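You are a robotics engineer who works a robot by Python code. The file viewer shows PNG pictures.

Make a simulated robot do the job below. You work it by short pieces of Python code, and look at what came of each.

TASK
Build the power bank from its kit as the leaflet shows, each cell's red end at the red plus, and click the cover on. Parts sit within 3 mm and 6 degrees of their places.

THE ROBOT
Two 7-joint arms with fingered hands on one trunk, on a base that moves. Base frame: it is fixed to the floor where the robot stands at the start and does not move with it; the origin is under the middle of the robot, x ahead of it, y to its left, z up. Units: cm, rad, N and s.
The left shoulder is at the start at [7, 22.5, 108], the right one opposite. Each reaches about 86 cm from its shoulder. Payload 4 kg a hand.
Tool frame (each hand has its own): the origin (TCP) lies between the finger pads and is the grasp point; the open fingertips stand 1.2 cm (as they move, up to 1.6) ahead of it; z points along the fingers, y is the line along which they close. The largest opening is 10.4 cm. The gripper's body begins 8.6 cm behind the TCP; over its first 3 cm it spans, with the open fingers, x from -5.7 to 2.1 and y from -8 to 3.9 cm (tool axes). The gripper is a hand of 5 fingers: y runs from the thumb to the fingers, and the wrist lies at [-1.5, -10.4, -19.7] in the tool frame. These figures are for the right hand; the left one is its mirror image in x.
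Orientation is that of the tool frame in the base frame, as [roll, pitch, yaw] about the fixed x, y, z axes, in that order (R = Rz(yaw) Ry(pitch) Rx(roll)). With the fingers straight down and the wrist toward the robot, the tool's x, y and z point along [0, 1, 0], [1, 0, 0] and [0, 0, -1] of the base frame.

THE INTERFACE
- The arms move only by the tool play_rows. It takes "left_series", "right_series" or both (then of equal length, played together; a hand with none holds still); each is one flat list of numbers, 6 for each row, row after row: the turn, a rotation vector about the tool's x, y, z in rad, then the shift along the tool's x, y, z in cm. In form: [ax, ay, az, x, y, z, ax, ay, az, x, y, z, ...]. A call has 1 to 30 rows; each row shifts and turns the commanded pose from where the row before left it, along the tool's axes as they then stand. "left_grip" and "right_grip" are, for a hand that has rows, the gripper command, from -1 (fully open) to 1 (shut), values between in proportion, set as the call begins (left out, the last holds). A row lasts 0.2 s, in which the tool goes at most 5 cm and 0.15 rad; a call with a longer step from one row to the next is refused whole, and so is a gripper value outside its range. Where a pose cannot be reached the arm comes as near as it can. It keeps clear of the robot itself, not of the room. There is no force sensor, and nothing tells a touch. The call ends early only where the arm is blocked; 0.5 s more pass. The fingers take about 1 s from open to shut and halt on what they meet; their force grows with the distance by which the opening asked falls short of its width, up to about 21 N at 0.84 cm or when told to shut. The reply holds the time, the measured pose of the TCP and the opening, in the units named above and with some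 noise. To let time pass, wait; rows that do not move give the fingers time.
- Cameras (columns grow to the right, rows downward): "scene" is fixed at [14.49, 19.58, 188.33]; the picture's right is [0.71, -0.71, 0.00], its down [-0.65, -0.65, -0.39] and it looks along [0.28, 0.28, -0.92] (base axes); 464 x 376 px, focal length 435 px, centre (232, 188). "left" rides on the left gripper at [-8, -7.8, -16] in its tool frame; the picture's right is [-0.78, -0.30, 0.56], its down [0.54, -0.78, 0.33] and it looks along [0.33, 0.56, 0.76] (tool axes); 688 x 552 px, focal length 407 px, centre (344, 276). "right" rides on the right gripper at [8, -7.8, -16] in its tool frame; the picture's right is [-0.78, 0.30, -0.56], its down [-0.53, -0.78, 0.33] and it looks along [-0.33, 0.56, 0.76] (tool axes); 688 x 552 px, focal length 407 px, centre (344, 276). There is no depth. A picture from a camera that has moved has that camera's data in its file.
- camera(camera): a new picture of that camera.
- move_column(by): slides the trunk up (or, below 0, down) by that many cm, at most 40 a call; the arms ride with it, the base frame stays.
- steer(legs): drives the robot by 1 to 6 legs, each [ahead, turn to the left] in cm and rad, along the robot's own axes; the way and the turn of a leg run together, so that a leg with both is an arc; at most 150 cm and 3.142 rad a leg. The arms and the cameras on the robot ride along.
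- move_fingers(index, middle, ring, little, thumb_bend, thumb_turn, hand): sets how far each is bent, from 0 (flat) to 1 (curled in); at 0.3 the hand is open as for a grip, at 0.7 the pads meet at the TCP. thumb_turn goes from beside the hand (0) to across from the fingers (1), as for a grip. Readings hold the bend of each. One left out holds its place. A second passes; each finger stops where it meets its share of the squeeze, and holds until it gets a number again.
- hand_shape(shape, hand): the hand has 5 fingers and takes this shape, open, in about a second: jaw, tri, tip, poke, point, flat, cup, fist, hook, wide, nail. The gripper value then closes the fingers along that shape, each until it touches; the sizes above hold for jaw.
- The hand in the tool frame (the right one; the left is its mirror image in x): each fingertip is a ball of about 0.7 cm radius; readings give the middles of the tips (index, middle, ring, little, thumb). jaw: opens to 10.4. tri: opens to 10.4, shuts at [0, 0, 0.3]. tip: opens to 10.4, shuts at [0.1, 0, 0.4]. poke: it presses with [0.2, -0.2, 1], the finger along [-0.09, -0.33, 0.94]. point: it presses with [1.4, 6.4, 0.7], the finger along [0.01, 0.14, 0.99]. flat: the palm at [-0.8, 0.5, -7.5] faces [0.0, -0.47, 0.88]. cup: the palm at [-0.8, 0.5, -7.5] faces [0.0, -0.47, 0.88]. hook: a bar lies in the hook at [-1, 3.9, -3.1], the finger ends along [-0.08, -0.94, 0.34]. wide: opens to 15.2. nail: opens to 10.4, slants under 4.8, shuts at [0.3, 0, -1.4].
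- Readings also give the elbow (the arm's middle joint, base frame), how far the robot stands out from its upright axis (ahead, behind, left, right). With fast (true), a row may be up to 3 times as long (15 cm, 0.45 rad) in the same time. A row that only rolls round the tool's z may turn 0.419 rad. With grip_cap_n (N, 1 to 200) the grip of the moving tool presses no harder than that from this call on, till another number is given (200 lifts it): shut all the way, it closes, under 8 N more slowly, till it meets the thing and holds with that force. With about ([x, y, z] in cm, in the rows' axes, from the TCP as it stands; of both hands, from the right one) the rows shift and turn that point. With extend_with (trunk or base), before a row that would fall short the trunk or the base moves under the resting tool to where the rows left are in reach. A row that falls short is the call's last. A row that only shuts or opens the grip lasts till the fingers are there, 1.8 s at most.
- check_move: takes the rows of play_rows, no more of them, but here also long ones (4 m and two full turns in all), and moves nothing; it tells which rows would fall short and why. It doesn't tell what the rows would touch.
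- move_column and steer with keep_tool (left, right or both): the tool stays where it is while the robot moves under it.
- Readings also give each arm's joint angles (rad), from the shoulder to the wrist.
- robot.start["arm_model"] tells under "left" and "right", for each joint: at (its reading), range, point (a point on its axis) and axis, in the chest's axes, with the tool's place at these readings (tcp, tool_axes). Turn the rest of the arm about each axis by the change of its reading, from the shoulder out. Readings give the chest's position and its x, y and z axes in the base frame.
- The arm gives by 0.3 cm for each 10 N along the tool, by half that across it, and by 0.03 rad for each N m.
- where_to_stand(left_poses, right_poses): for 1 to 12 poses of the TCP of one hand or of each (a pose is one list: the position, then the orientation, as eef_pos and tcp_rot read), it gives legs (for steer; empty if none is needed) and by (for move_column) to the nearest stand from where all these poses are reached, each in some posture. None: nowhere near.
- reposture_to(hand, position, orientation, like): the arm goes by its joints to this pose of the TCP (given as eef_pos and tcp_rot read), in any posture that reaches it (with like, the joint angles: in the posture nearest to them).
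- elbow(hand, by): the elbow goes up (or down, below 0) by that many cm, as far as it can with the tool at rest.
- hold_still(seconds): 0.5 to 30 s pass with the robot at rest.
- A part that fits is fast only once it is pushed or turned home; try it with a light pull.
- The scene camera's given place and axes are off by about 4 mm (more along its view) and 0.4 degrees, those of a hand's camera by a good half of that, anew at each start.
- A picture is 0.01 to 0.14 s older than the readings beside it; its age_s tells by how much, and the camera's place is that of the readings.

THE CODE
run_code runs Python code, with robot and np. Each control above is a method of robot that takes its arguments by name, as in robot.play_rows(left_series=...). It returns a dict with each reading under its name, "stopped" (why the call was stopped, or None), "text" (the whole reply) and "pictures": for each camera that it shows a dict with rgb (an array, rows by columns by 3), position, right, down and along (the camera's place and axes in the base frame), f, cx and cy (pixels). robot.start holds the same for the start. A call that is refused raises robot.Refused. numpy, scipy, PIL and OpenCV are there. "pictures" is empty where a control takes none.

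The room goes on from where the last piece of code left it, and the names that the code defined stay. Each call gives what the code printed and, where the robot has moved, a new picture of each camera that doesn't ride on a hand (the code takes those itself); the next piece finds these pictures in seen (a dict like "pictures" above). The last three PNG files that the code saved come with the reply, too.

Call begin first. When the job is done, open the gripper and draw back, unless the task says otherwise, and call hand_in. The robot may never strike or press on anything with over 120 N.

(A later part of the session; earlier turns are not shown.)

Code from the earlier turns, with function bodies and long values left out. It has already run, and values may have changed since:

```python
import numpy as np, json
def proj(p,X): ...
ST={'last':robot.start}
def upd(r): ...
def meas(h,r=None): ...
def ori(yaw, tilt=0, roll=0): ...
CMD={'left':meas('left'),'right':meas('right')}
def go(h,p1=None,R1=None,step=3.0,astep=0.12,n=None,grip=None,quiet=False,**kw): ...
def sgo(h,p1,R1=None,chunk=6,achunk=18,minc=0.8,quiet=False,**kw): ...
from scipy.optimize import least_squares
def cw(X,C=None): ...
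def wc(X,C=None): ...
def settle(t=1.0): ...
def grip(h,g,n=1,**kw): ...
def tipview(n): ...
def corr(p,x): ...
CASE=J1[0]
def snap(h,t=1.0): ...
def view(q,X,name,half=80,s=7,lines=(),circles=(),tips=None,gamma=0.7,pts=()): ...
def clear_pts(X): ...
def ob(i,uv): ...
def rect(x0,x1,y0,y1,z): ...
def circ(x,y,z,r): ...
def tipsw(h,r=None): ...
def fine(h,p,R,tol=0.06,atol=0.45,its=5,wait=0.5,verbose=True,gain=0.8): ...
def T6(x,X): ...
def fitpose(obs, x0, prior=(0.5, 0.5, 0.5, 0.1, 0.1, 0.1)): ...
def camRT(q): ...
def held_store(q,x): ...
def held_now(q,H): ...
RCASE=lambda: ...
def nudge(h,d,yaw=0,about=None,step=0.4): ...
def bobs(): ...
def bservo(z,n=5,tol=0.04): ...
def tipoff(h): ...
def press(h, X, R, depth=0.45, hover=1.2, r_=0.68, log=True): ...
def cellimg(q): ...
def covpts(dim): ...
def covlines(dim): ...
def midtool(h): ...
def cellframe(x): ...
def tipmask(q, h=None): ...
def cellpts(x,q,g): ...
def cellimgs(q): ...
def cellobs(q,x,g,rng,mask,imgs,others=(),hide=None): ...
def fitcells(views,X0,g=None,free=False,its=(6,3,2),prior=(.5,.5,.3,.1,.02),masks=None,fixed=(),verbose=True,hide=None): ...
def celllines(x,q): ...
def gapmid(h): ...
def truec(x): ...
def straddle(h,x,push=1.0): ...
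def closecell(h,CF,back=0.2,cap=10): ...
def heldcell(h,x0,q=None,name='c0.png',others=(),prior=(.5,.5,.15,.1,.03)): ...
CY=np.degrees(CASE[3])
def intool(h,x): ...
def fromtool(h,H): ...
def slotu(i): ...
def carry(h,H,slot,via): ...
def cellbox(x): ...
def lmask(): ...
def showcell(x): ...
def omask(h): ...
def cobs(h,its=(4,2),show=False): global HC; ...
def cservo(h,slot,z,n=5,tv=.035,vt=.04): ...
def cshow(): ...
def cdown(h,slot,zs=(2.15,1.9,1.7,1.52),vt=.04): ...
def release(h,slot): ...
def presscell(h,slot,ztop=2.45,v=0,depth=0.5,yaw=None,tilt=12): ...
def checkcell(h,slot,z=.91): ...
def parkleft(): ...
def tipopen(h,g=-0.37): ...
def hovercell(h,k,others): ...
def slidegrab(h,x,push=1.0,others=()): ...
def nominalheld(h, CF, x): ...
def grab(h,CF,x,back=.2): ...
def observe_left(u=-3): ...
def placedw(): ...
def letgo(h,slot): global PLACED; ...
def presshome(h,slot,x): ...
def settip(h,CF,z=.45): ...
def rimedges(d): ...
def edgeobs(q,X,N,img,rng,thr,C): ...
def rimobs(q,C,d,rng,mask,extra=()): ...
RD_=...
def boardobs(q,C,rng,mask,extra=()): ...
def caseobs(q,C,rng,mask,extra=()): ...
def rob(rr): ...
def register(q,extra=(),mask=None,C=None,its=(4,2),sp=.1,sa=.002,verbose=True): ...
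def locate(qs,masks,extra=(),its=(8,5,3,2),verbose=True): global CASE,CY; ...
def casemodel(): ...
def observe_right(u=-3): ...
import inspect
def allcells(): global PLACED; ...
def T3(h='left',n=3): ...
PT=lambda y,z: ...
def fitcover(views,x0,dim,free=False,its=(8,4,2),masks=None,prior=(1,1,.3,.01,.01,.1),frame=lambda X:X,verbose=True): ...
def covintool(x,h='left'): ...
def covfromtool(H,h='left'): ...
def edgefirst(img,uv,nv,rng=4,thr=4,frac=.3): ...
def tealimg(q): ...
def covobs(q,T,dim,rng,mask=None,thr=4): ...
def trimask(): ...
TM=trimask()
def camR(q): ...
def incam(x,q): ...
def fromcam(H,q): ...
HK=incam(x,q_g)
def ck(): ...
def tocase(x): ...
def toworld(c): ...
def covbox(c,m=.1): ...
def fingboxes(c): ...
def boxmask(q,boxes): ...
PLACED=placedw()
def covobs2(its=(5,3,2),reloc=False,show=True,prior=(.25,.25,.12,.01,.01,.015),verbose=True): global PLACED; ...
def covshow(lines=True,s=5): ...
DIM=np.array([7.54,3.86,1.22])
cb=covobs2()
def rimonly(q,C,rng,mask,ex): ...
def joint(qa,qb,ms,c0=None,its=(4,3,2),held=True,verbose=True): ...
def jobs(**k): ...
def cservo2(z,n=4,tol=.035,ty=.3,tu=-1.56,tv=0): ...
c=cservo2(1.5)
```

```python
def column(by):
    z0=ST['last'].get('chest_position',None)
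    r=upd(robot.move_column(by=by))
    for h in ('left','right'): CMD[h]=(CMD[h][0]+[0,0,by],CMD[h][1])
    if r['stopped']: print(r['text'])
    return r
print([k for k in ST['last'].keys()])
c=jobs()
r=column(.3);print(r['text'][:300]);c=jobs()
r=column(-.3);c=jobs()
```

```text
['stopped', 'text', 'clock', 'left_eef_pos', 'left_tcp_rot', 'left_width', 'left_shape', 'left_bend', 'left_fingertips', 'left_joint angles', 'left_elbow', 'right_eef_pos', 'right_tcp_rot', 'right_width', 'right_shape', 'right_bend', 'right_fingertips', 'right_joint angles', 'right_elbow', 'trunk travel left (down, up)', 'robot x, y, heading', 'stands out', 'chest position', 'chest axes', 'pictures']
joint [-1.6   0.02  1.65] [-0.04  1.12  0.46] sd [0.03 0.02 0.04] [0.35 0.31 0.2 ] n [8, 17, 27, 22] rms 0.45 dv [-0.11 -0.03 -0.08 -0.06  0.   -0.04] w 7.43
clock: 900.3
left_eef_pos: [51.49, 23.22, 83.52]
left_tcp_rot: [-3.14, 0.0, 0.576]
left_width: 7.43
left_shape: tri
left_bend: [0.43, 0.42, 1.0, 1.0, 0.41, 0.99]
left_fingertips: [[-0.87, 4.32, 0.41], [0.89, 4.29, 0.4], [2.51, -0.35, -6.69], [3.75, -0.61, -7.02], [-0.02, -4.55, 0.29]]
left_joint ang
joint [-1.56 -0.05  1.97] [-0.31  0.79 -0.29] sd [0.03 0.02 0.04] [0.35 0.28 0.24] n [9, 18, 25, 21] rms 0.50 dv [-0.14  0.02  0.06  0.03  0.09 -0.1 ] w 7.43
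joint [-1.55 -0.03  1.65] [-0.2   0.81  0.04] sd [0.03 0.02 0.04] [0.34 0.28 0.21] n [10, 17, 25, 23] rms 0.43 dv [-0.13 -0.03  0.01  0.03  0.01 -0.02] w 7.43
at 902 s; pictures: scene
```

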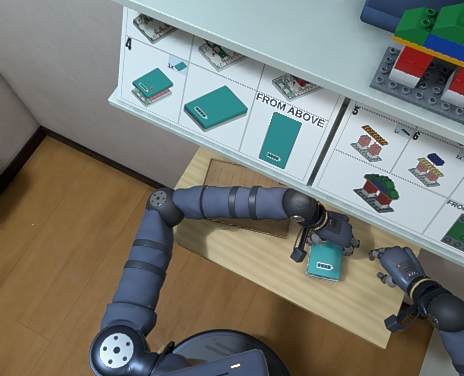

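```python
print(ST['last']['trunk travel left (down, up)'])
r=column(-.3);c=jobs()
if max(abs(c[0]+1.56),abs(c[1]))<.07 and abs(np.degrees(c[5]))<.5:
    r=column(-.25);c=jobs()
covshow(False)
```

```text
[-46.7, 47.3]
joint [-1.5   0.09  1.24] [0.09 1.28 0.48] sd [0.05 0.06 0.08] [0.36 0.27 0.19] n [0, 17, 27, 25] rms 0.39 dv [ 0.02  0.06 -0.11  0.02 -0.03  0.02] w 7.43
at 904 s; pictures: scene, c0.png, c1.png
```

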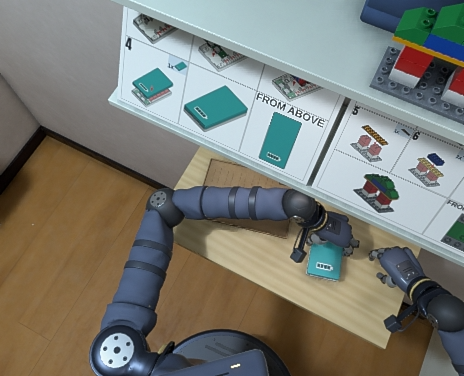

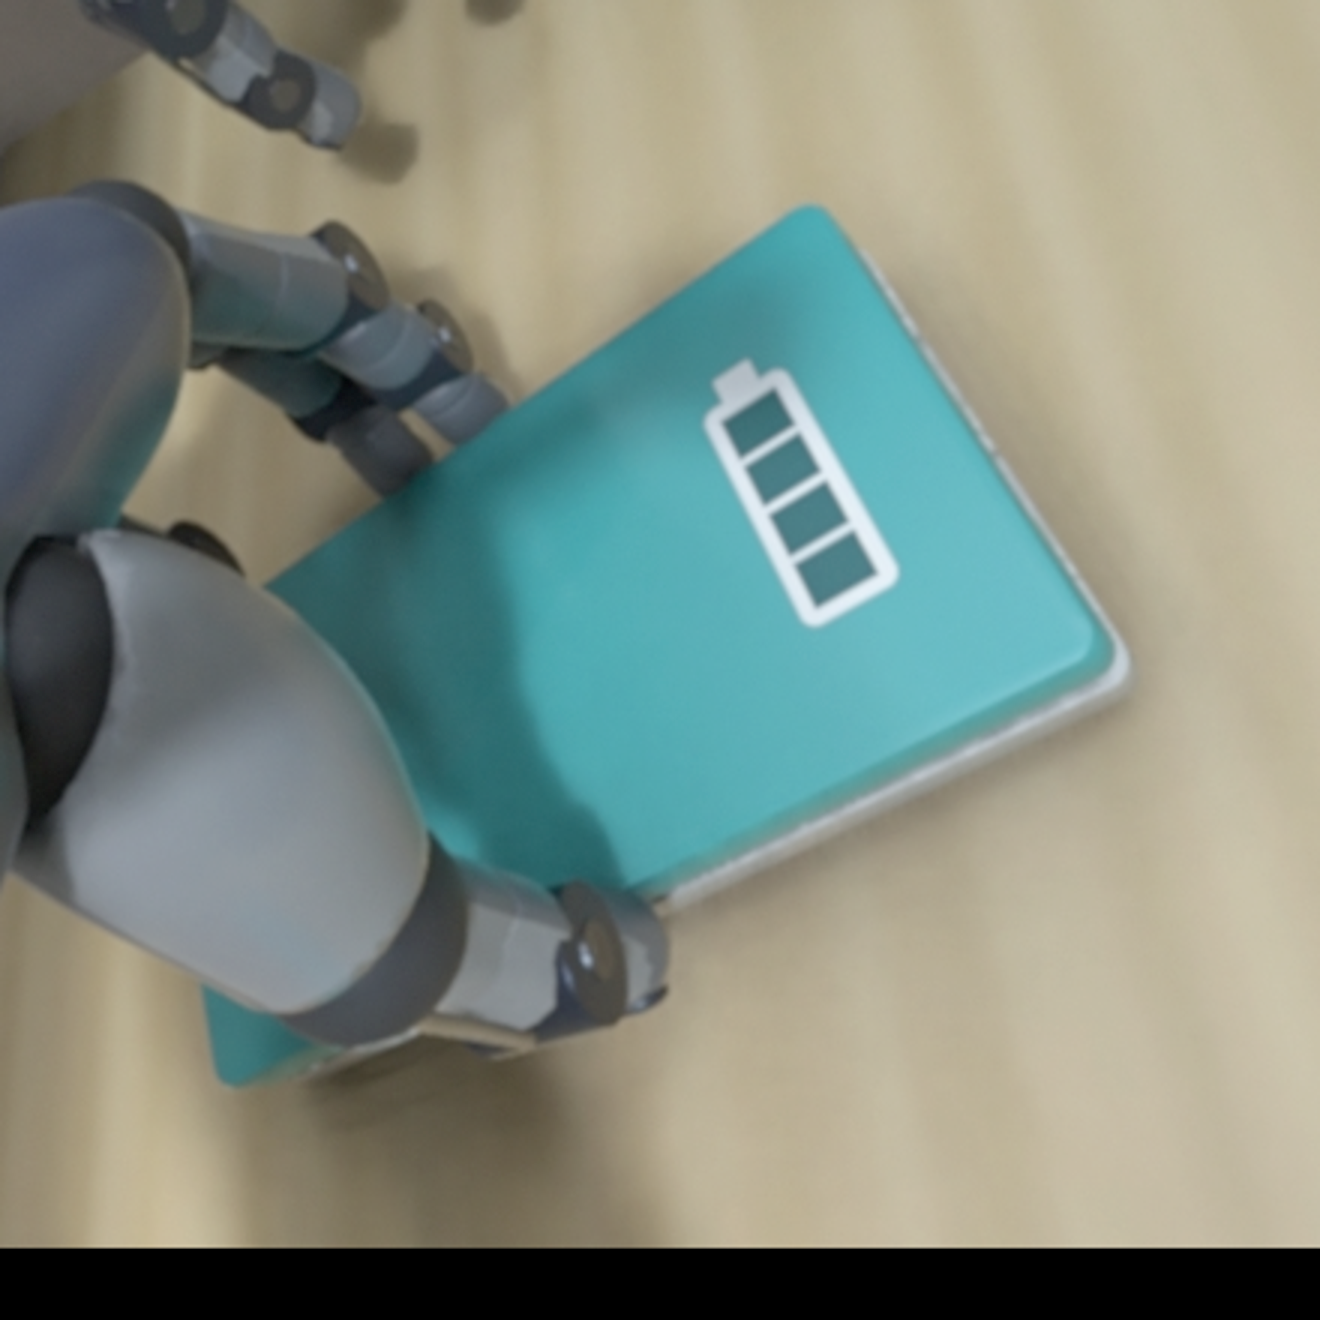

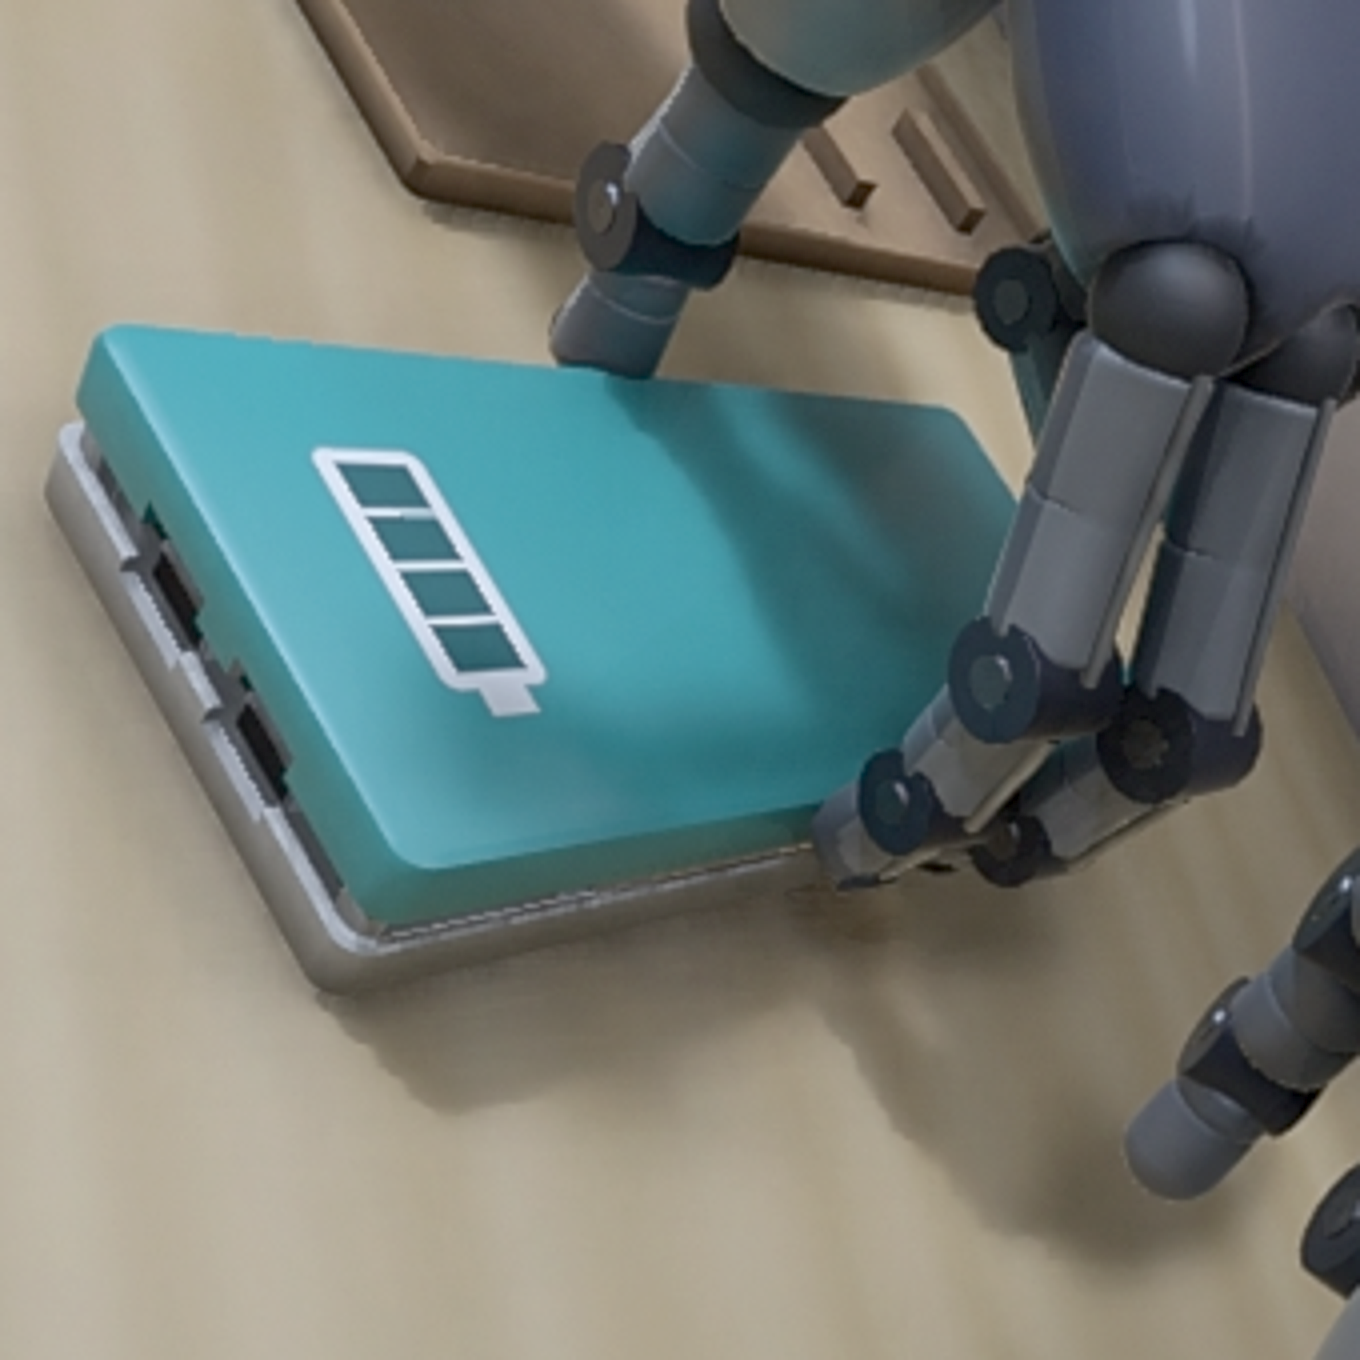

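```python
qa,qb,c,_=ST['cv']
Lc=[(cw(rect(-9.17,6.05,-3.91,3.91,.92)),(0,255,255)),(cw(rect(-9.17,6.05,-3.91,3.91,-.2)),(255,255,0))]
view(qa,cw([-7.5,2,1.2]),'c0.png',80,8,lines=Lc+[cw(T6(c,l)) for l in covlines(DIM)])
view(qb,cw([-7,-2.5,1.2]),'c1.png',80,8,lines=Lc+[cw(T6(c,l)) for l in covlines(DIM)])
view(qb,cw([-7,-2.5,1.2]),'c2.png',80,8,gamma=.6)
print(wc(qa['position']),wc(qb['position']))
```

```text
[-9.62  7.49 18.29] [-18.33 -11.76  17.5 ]
at 904 s; pictures: c0.png, c1.png, c2.png
```

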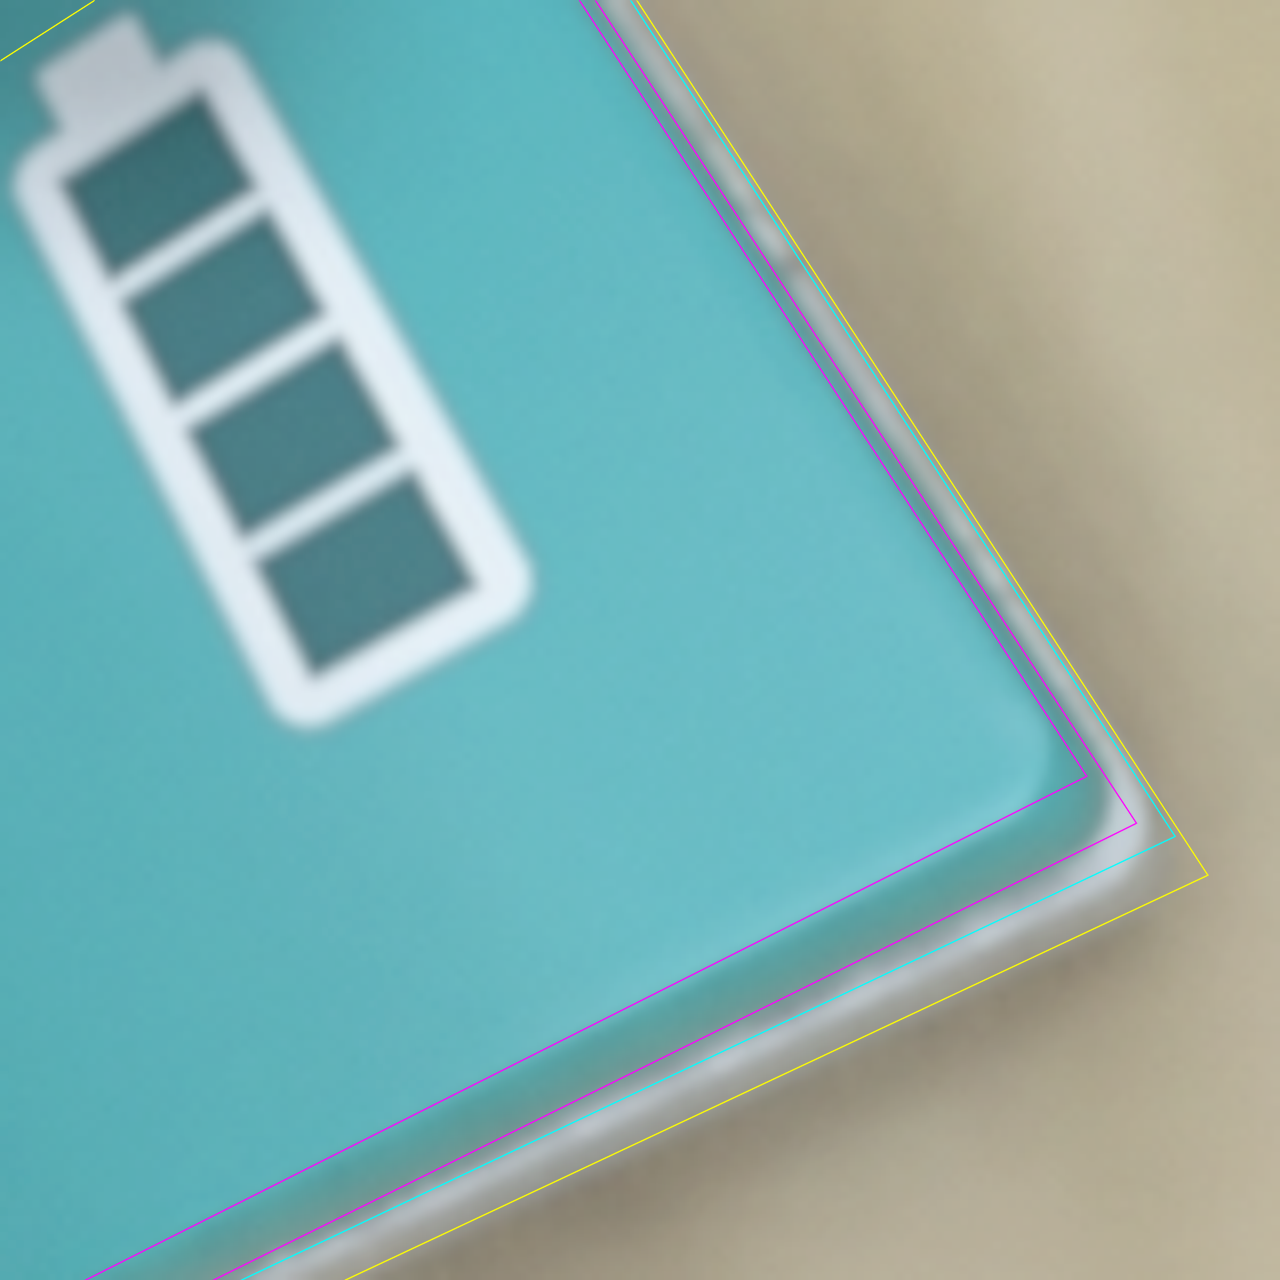

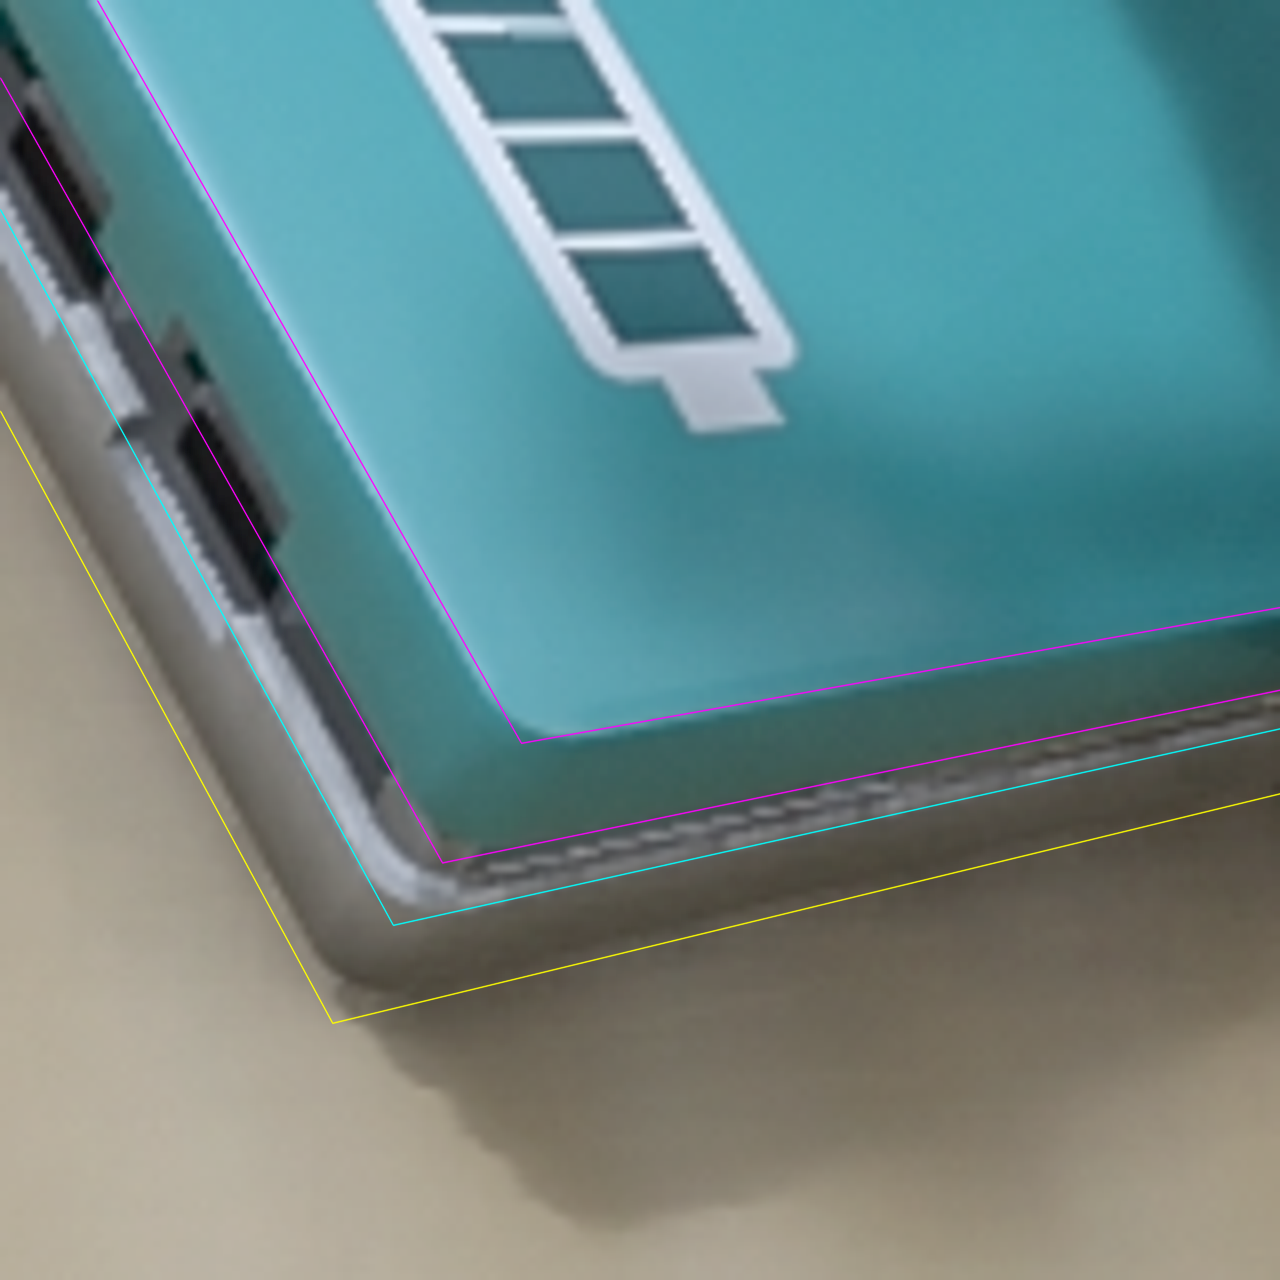

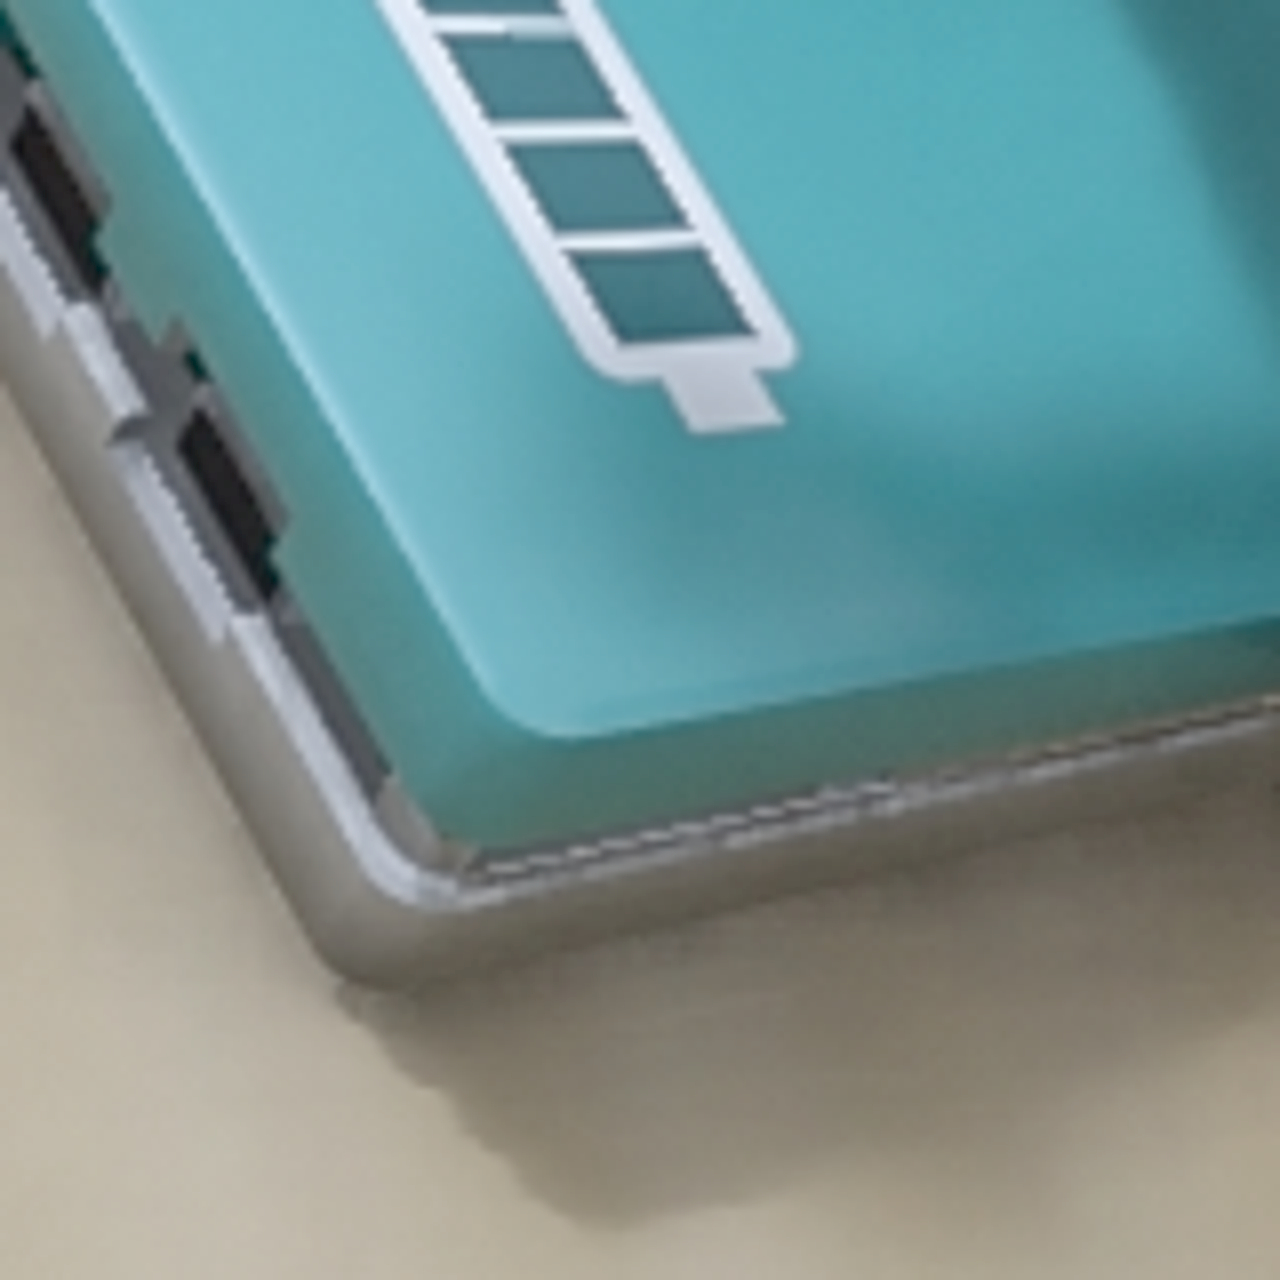

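```python
src=inspect.getsource(joint).replace("ex=[covbox(c,.0)]","ex=[covbox(c,-.12)]")
exec(src)
ms=[TM,omask('right')|boxmask(qb,fingboxes(c))]
c=joint(qa,qb,ms)
for i in range(2): c=jobs()
qa,qb,c,_=ST['cv']
view(qa,cw([-7.5,2,1.2]),'c0.png',80,8,lines=Lc+[cw(T6(c,l)) for l in covlines(DIM)])
view(qa,cw([4,3.9,1.2]),'c1.png',60,8,lines=Lc+[cw(T6(c,l)) for l in covlines(DIM)])
```

```text
joint [-1.5   0.09  1.25] [0.07 1.2  0.45] sd [0.02 0.04 0.06] [0.35 0.27 0.18] n [10, 17, 27, 23] rms 0.34 dv [-0.02  0.02 -0.01 -0.02  0.01  0.01] w 7.43
joint [-1.51 -0.01  1.35] [-0.14  1.15  0.35] sd [0.01 0.02 0.04] [0.34 0.26 0.19] n [18, 17, 27, 24] rms 0.45 dv [-0.03 -0.01 -0.13  0.04 -0.03  0.02] w 7.43
joint [-1.51  0.    1.35] [-0.11  1.18  0.39] sd [0.01 0.02 0.04] [0.34 0.26 0.19] n [18, 17, 27, 24] rms 0.44 dv [-0.03 -0.01 -0.12  0.04 -0.02  0.01] w 7.43
at 905 s; pictures: scene, c0.png, c1.png
```

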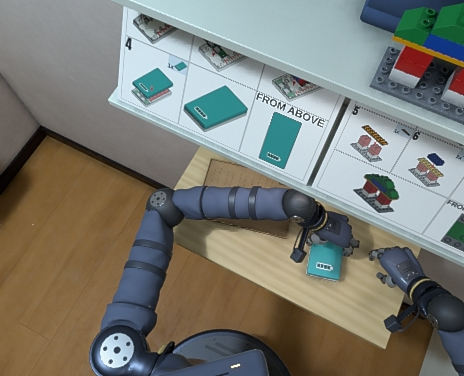

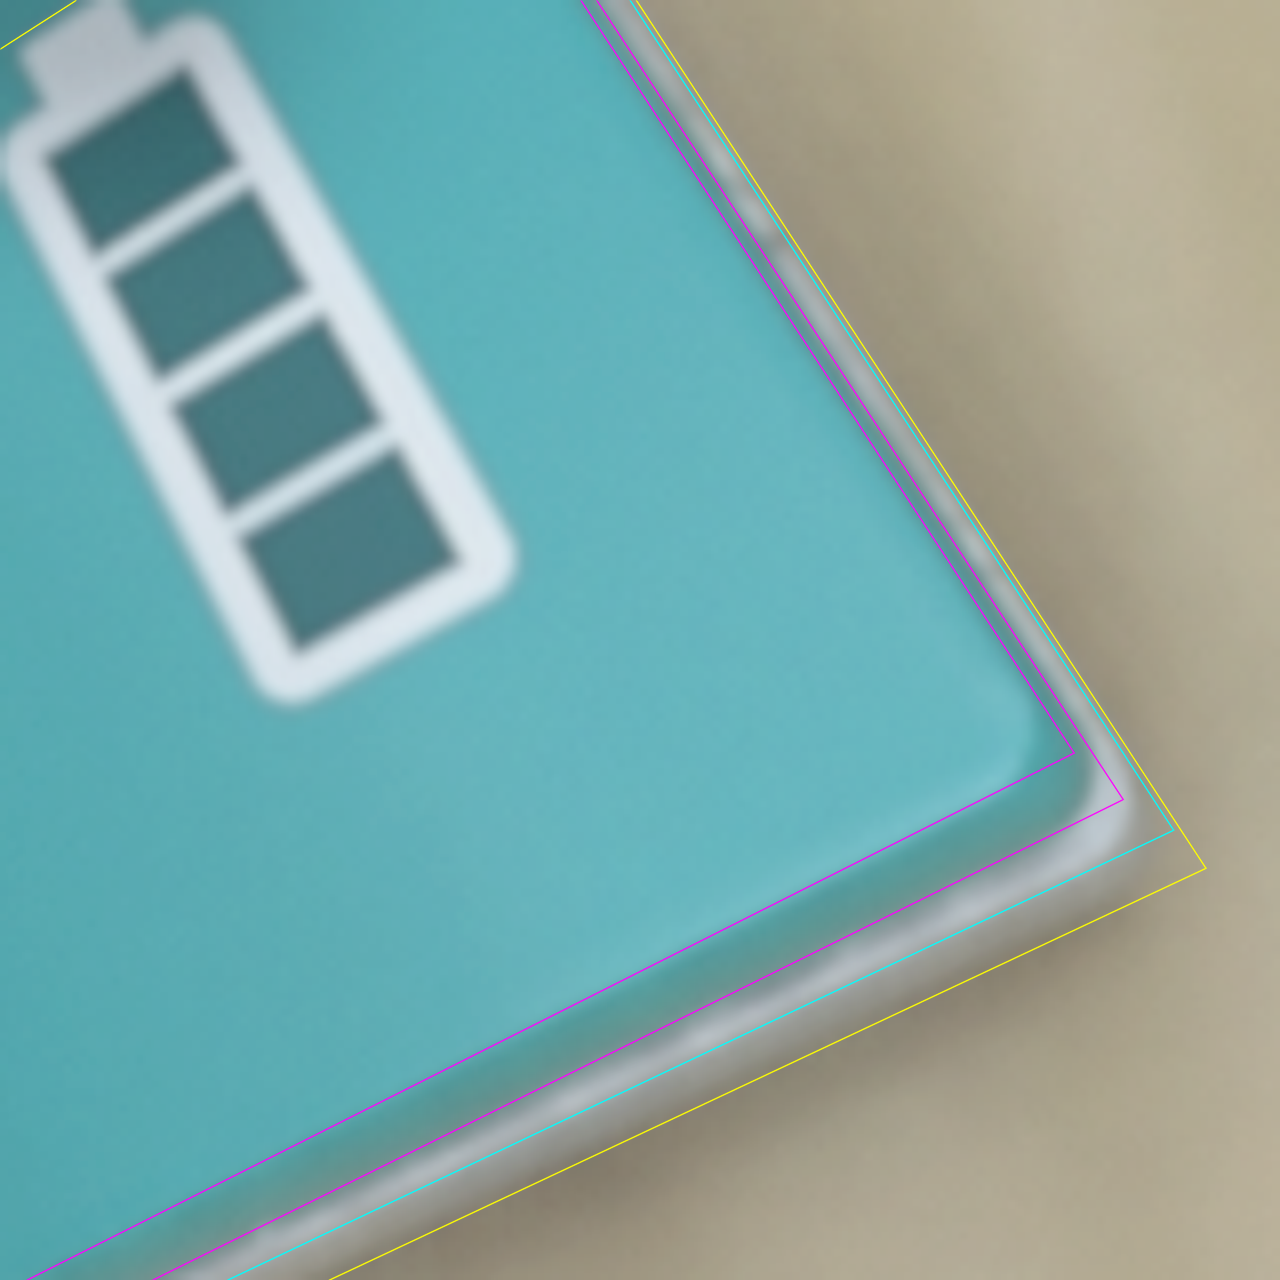

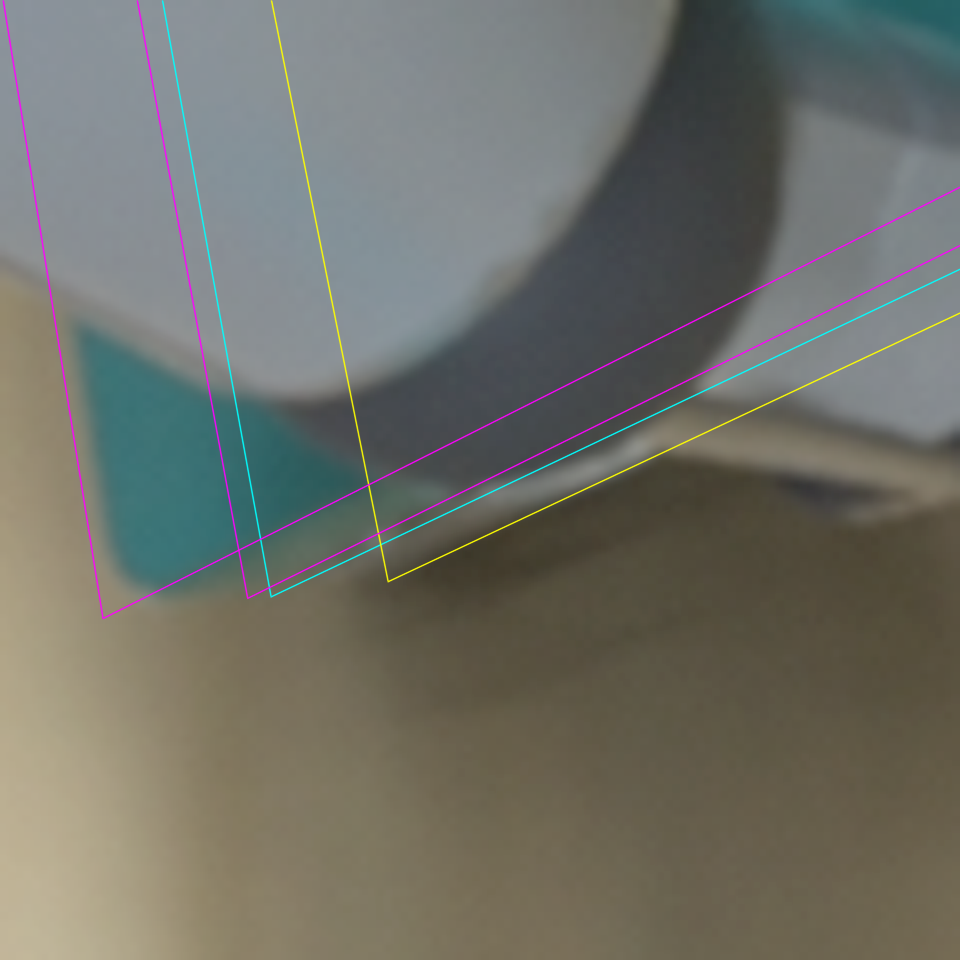

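```python
for d in (-.2,-.2):
    r=column(d);c=jobs();qa=ST['cv'][0];print('kin',tocase(fromcam(HK,qa))[:3],'cmd z',wc(CMD['left'][0])[2],'meas z',wc(meas('left')[0])[2])
qa,qb,c,_=ST['cv']
view(qa,cw([-3.5,1,1.5]),'c0.png',220,3);view(qb,cw([-3,-1,1.5]),'c1.png',170,4)
```

```text
joint [-1.77 -0.03  1.07] [0.65 0.01 0.12] sd [0.04 0.02 0.05] [0.36 0.32 0.23] n [8, 10, 26, 23] rms 0.51 dv [ 0.05  0.    0.03 -0.11  0.   -0.02] w 7.53
kin [-1.67 -0.06  1.13] cmd z 2.2947101007979995 meas z 2.4014070609957088
joint [-1.5  -0.04  1.05] [ 0.23  0.07 -0.08] sd [0.01 0.02 0.04] [0.34 0.26 0.19] n [18, 16, 27, 22] rms 0.40 dv [-0.11 -0.07 -0.11  0.04  0.05 -0.03] w 7.36
kin [-1.54 -0.07  1.13] cmd z 2.0947101007979967 meas z 2.18140706099571
at 907 s; pictures: scene, c0.png, c1.png
```

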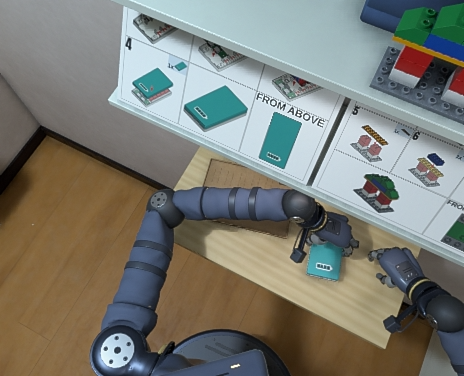

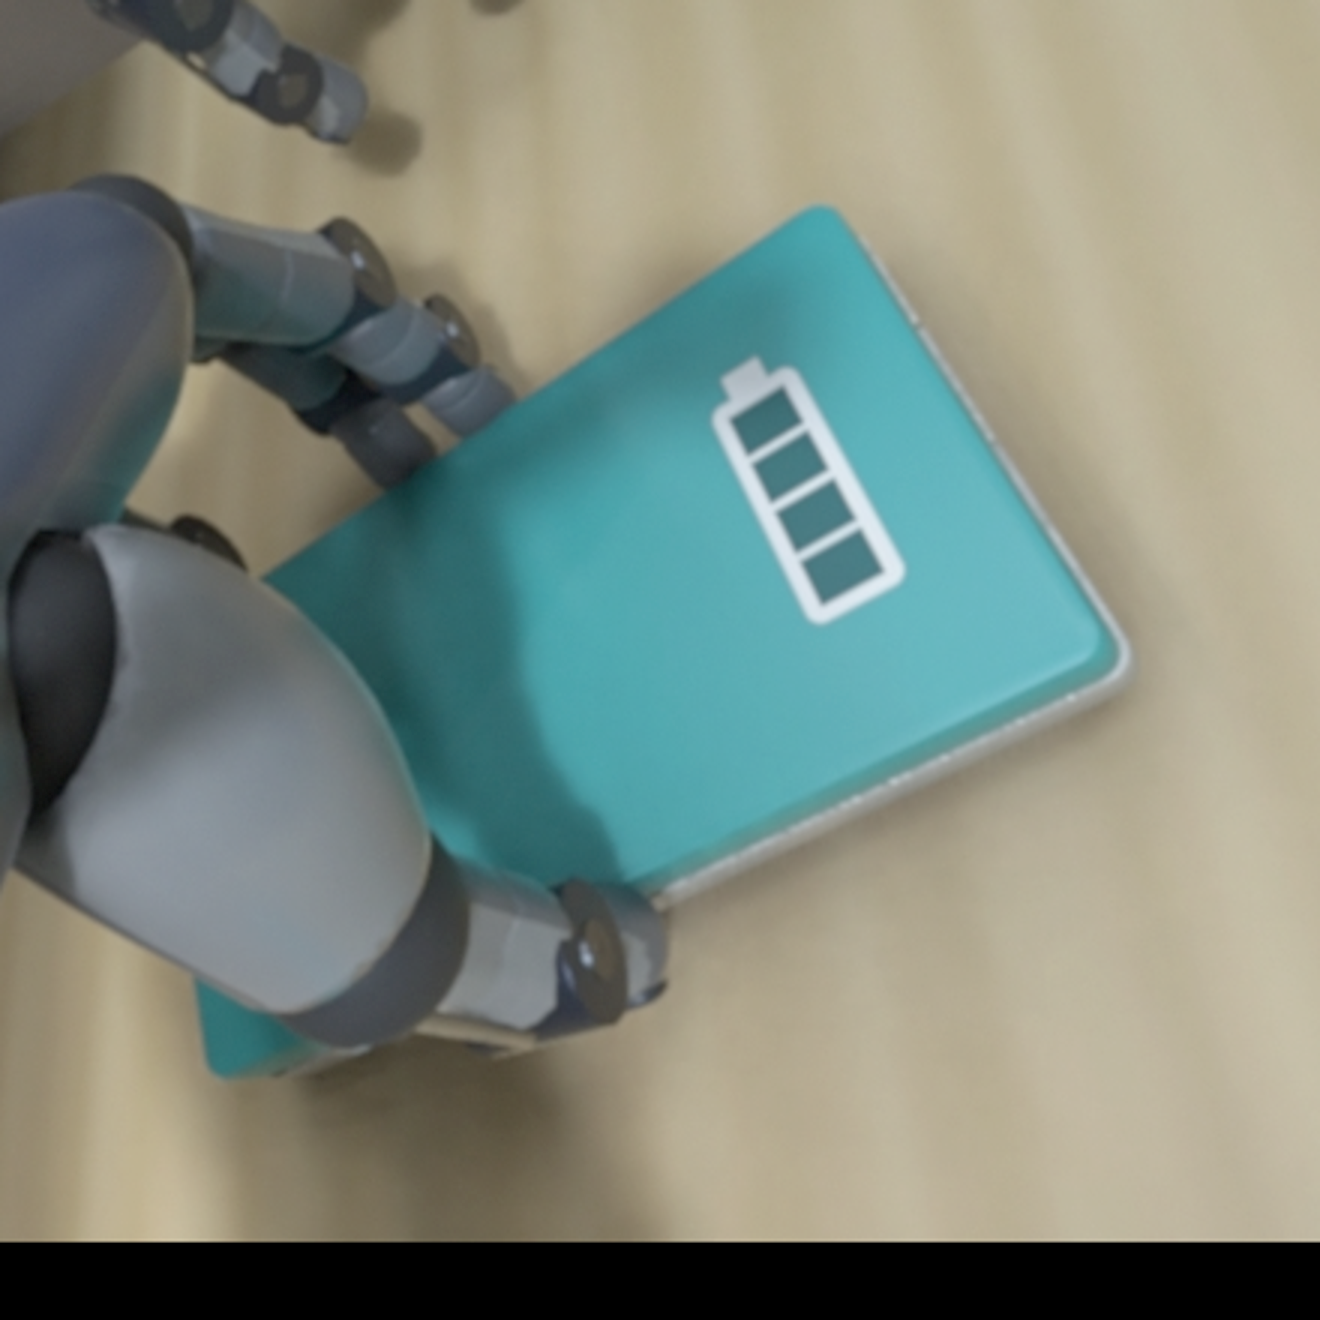

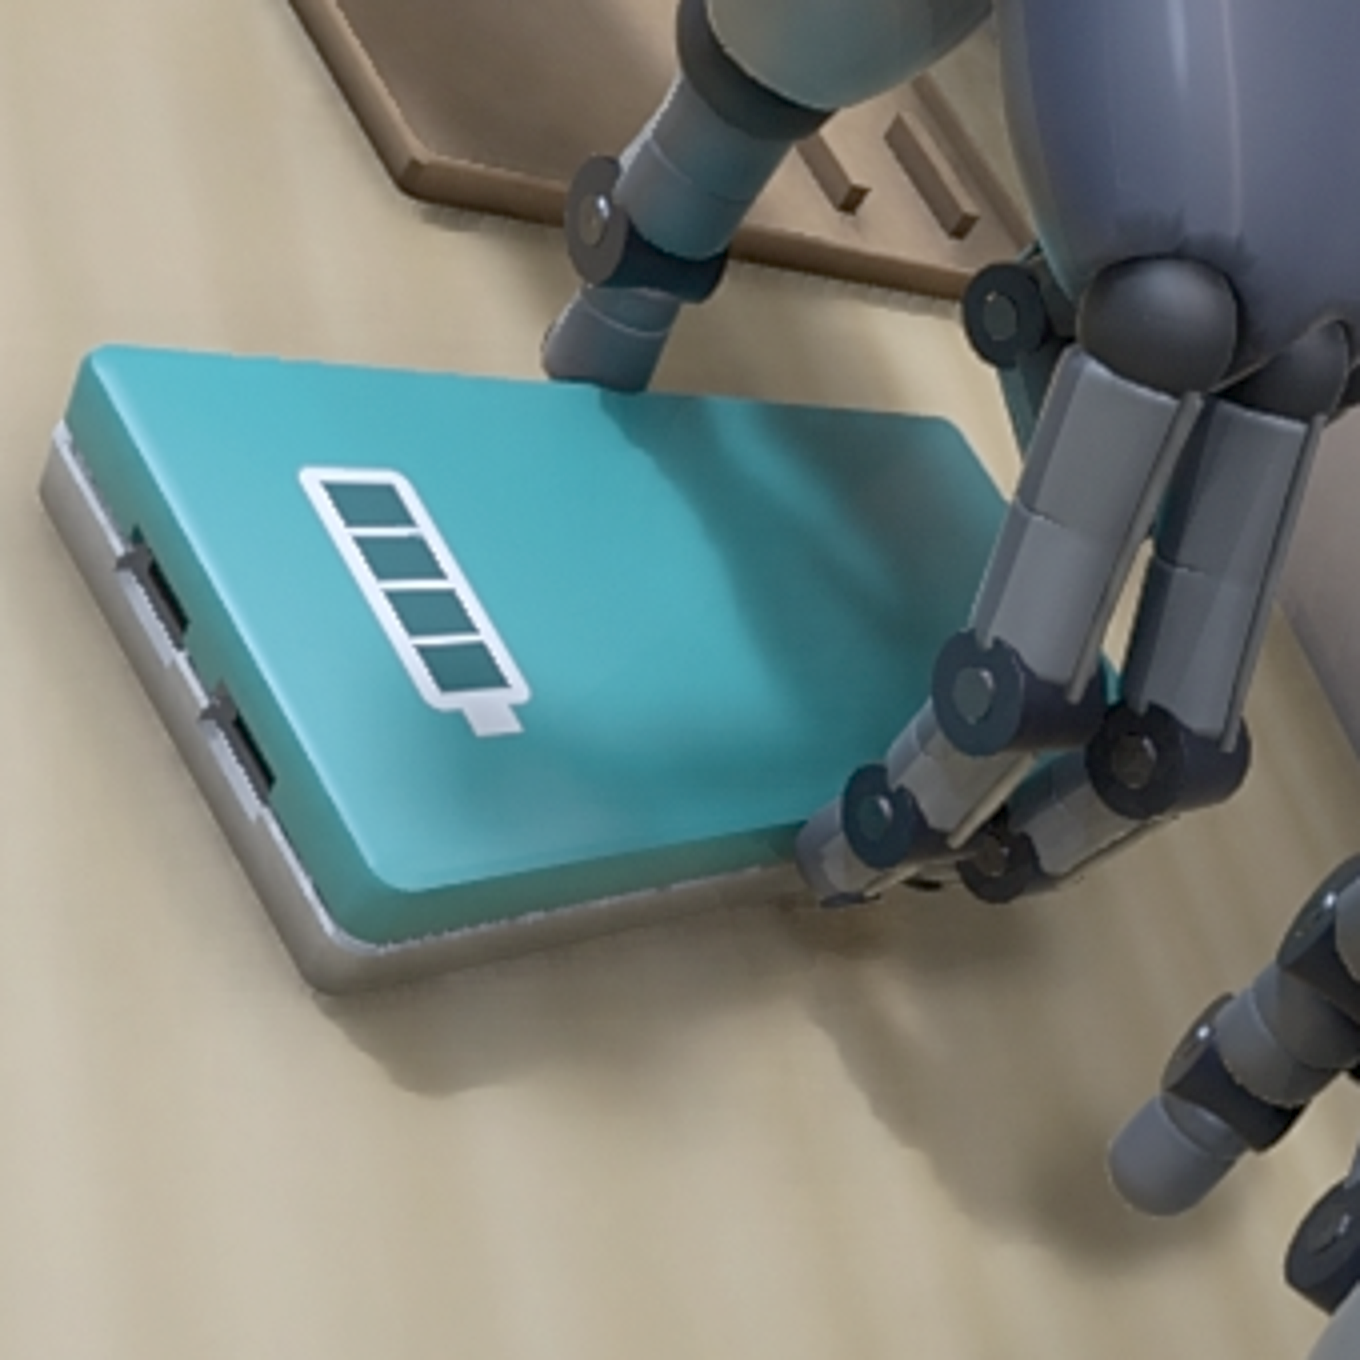

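```python
r=column(-.12);c=jobs()
r=grip('left',-0.72,grip_cap_n=10);r=settle(.8);print(r['left_width'])
go('left',CMD['left'][0]+[0,0,2.2],step=.5,quiet=True)
def freeobs(c0=(-1.52,0,1.03,0,0,0),m=None):
    qa=snap('left',.6);qb=snap('right',0);t=wc(meas('left')[0])
    mb=boxmask(qb,[(t+[-2.5,-6.5,-1.2],t+[2.5,6.5,15])]) if m is None else boxmask(qb,[(t+[-1.5,-1.5,-1.2],t+[1.5,1.5,4]),(t+[-3,-4,2.5],t+[6,6,15])])
    return joint(qa,qb,[omask('left')|(TM if m is None else False),omask('right')|mb],c0=c0,held=False,its=(5,3,2))
c=freeobs()
qa,qb,c,_=ST['cv']
view(qa,cw([-3.5,1,1.5]),'c0.png',220,3);view(qb,cw([-3,-1,1.5]),'c1.png',170,4);view(qb,cw([-7,-2.5,1.2]),'c2.png',80,8,gamma=.6);q_pre=qb
```

```text
joint [-1.51 -0.18  0.94] [-0.11 -0.14  0.08] sd [0.02 0.02 0.05] [0.34 0.26 0.17] n [17, 10, 27, 22] rms 0.35 dv [-0.13  0.06  0.05  0.08  0.23 -0.1 ] w 7.26
8.92
joint [-1.52 -0.01  1.01] [-0.6  -0.28  0.05] sd [0.02 0.04 0.06] [0.52 0.44 0.21] n [13, 16, 29, 24] rms 0.36 dv [-0.08  0.01 -0.08 -0.01  0.09 -0.07] w 8.92
at 913 s; pictures: scene, c0.png, c1.png, c2.png
```

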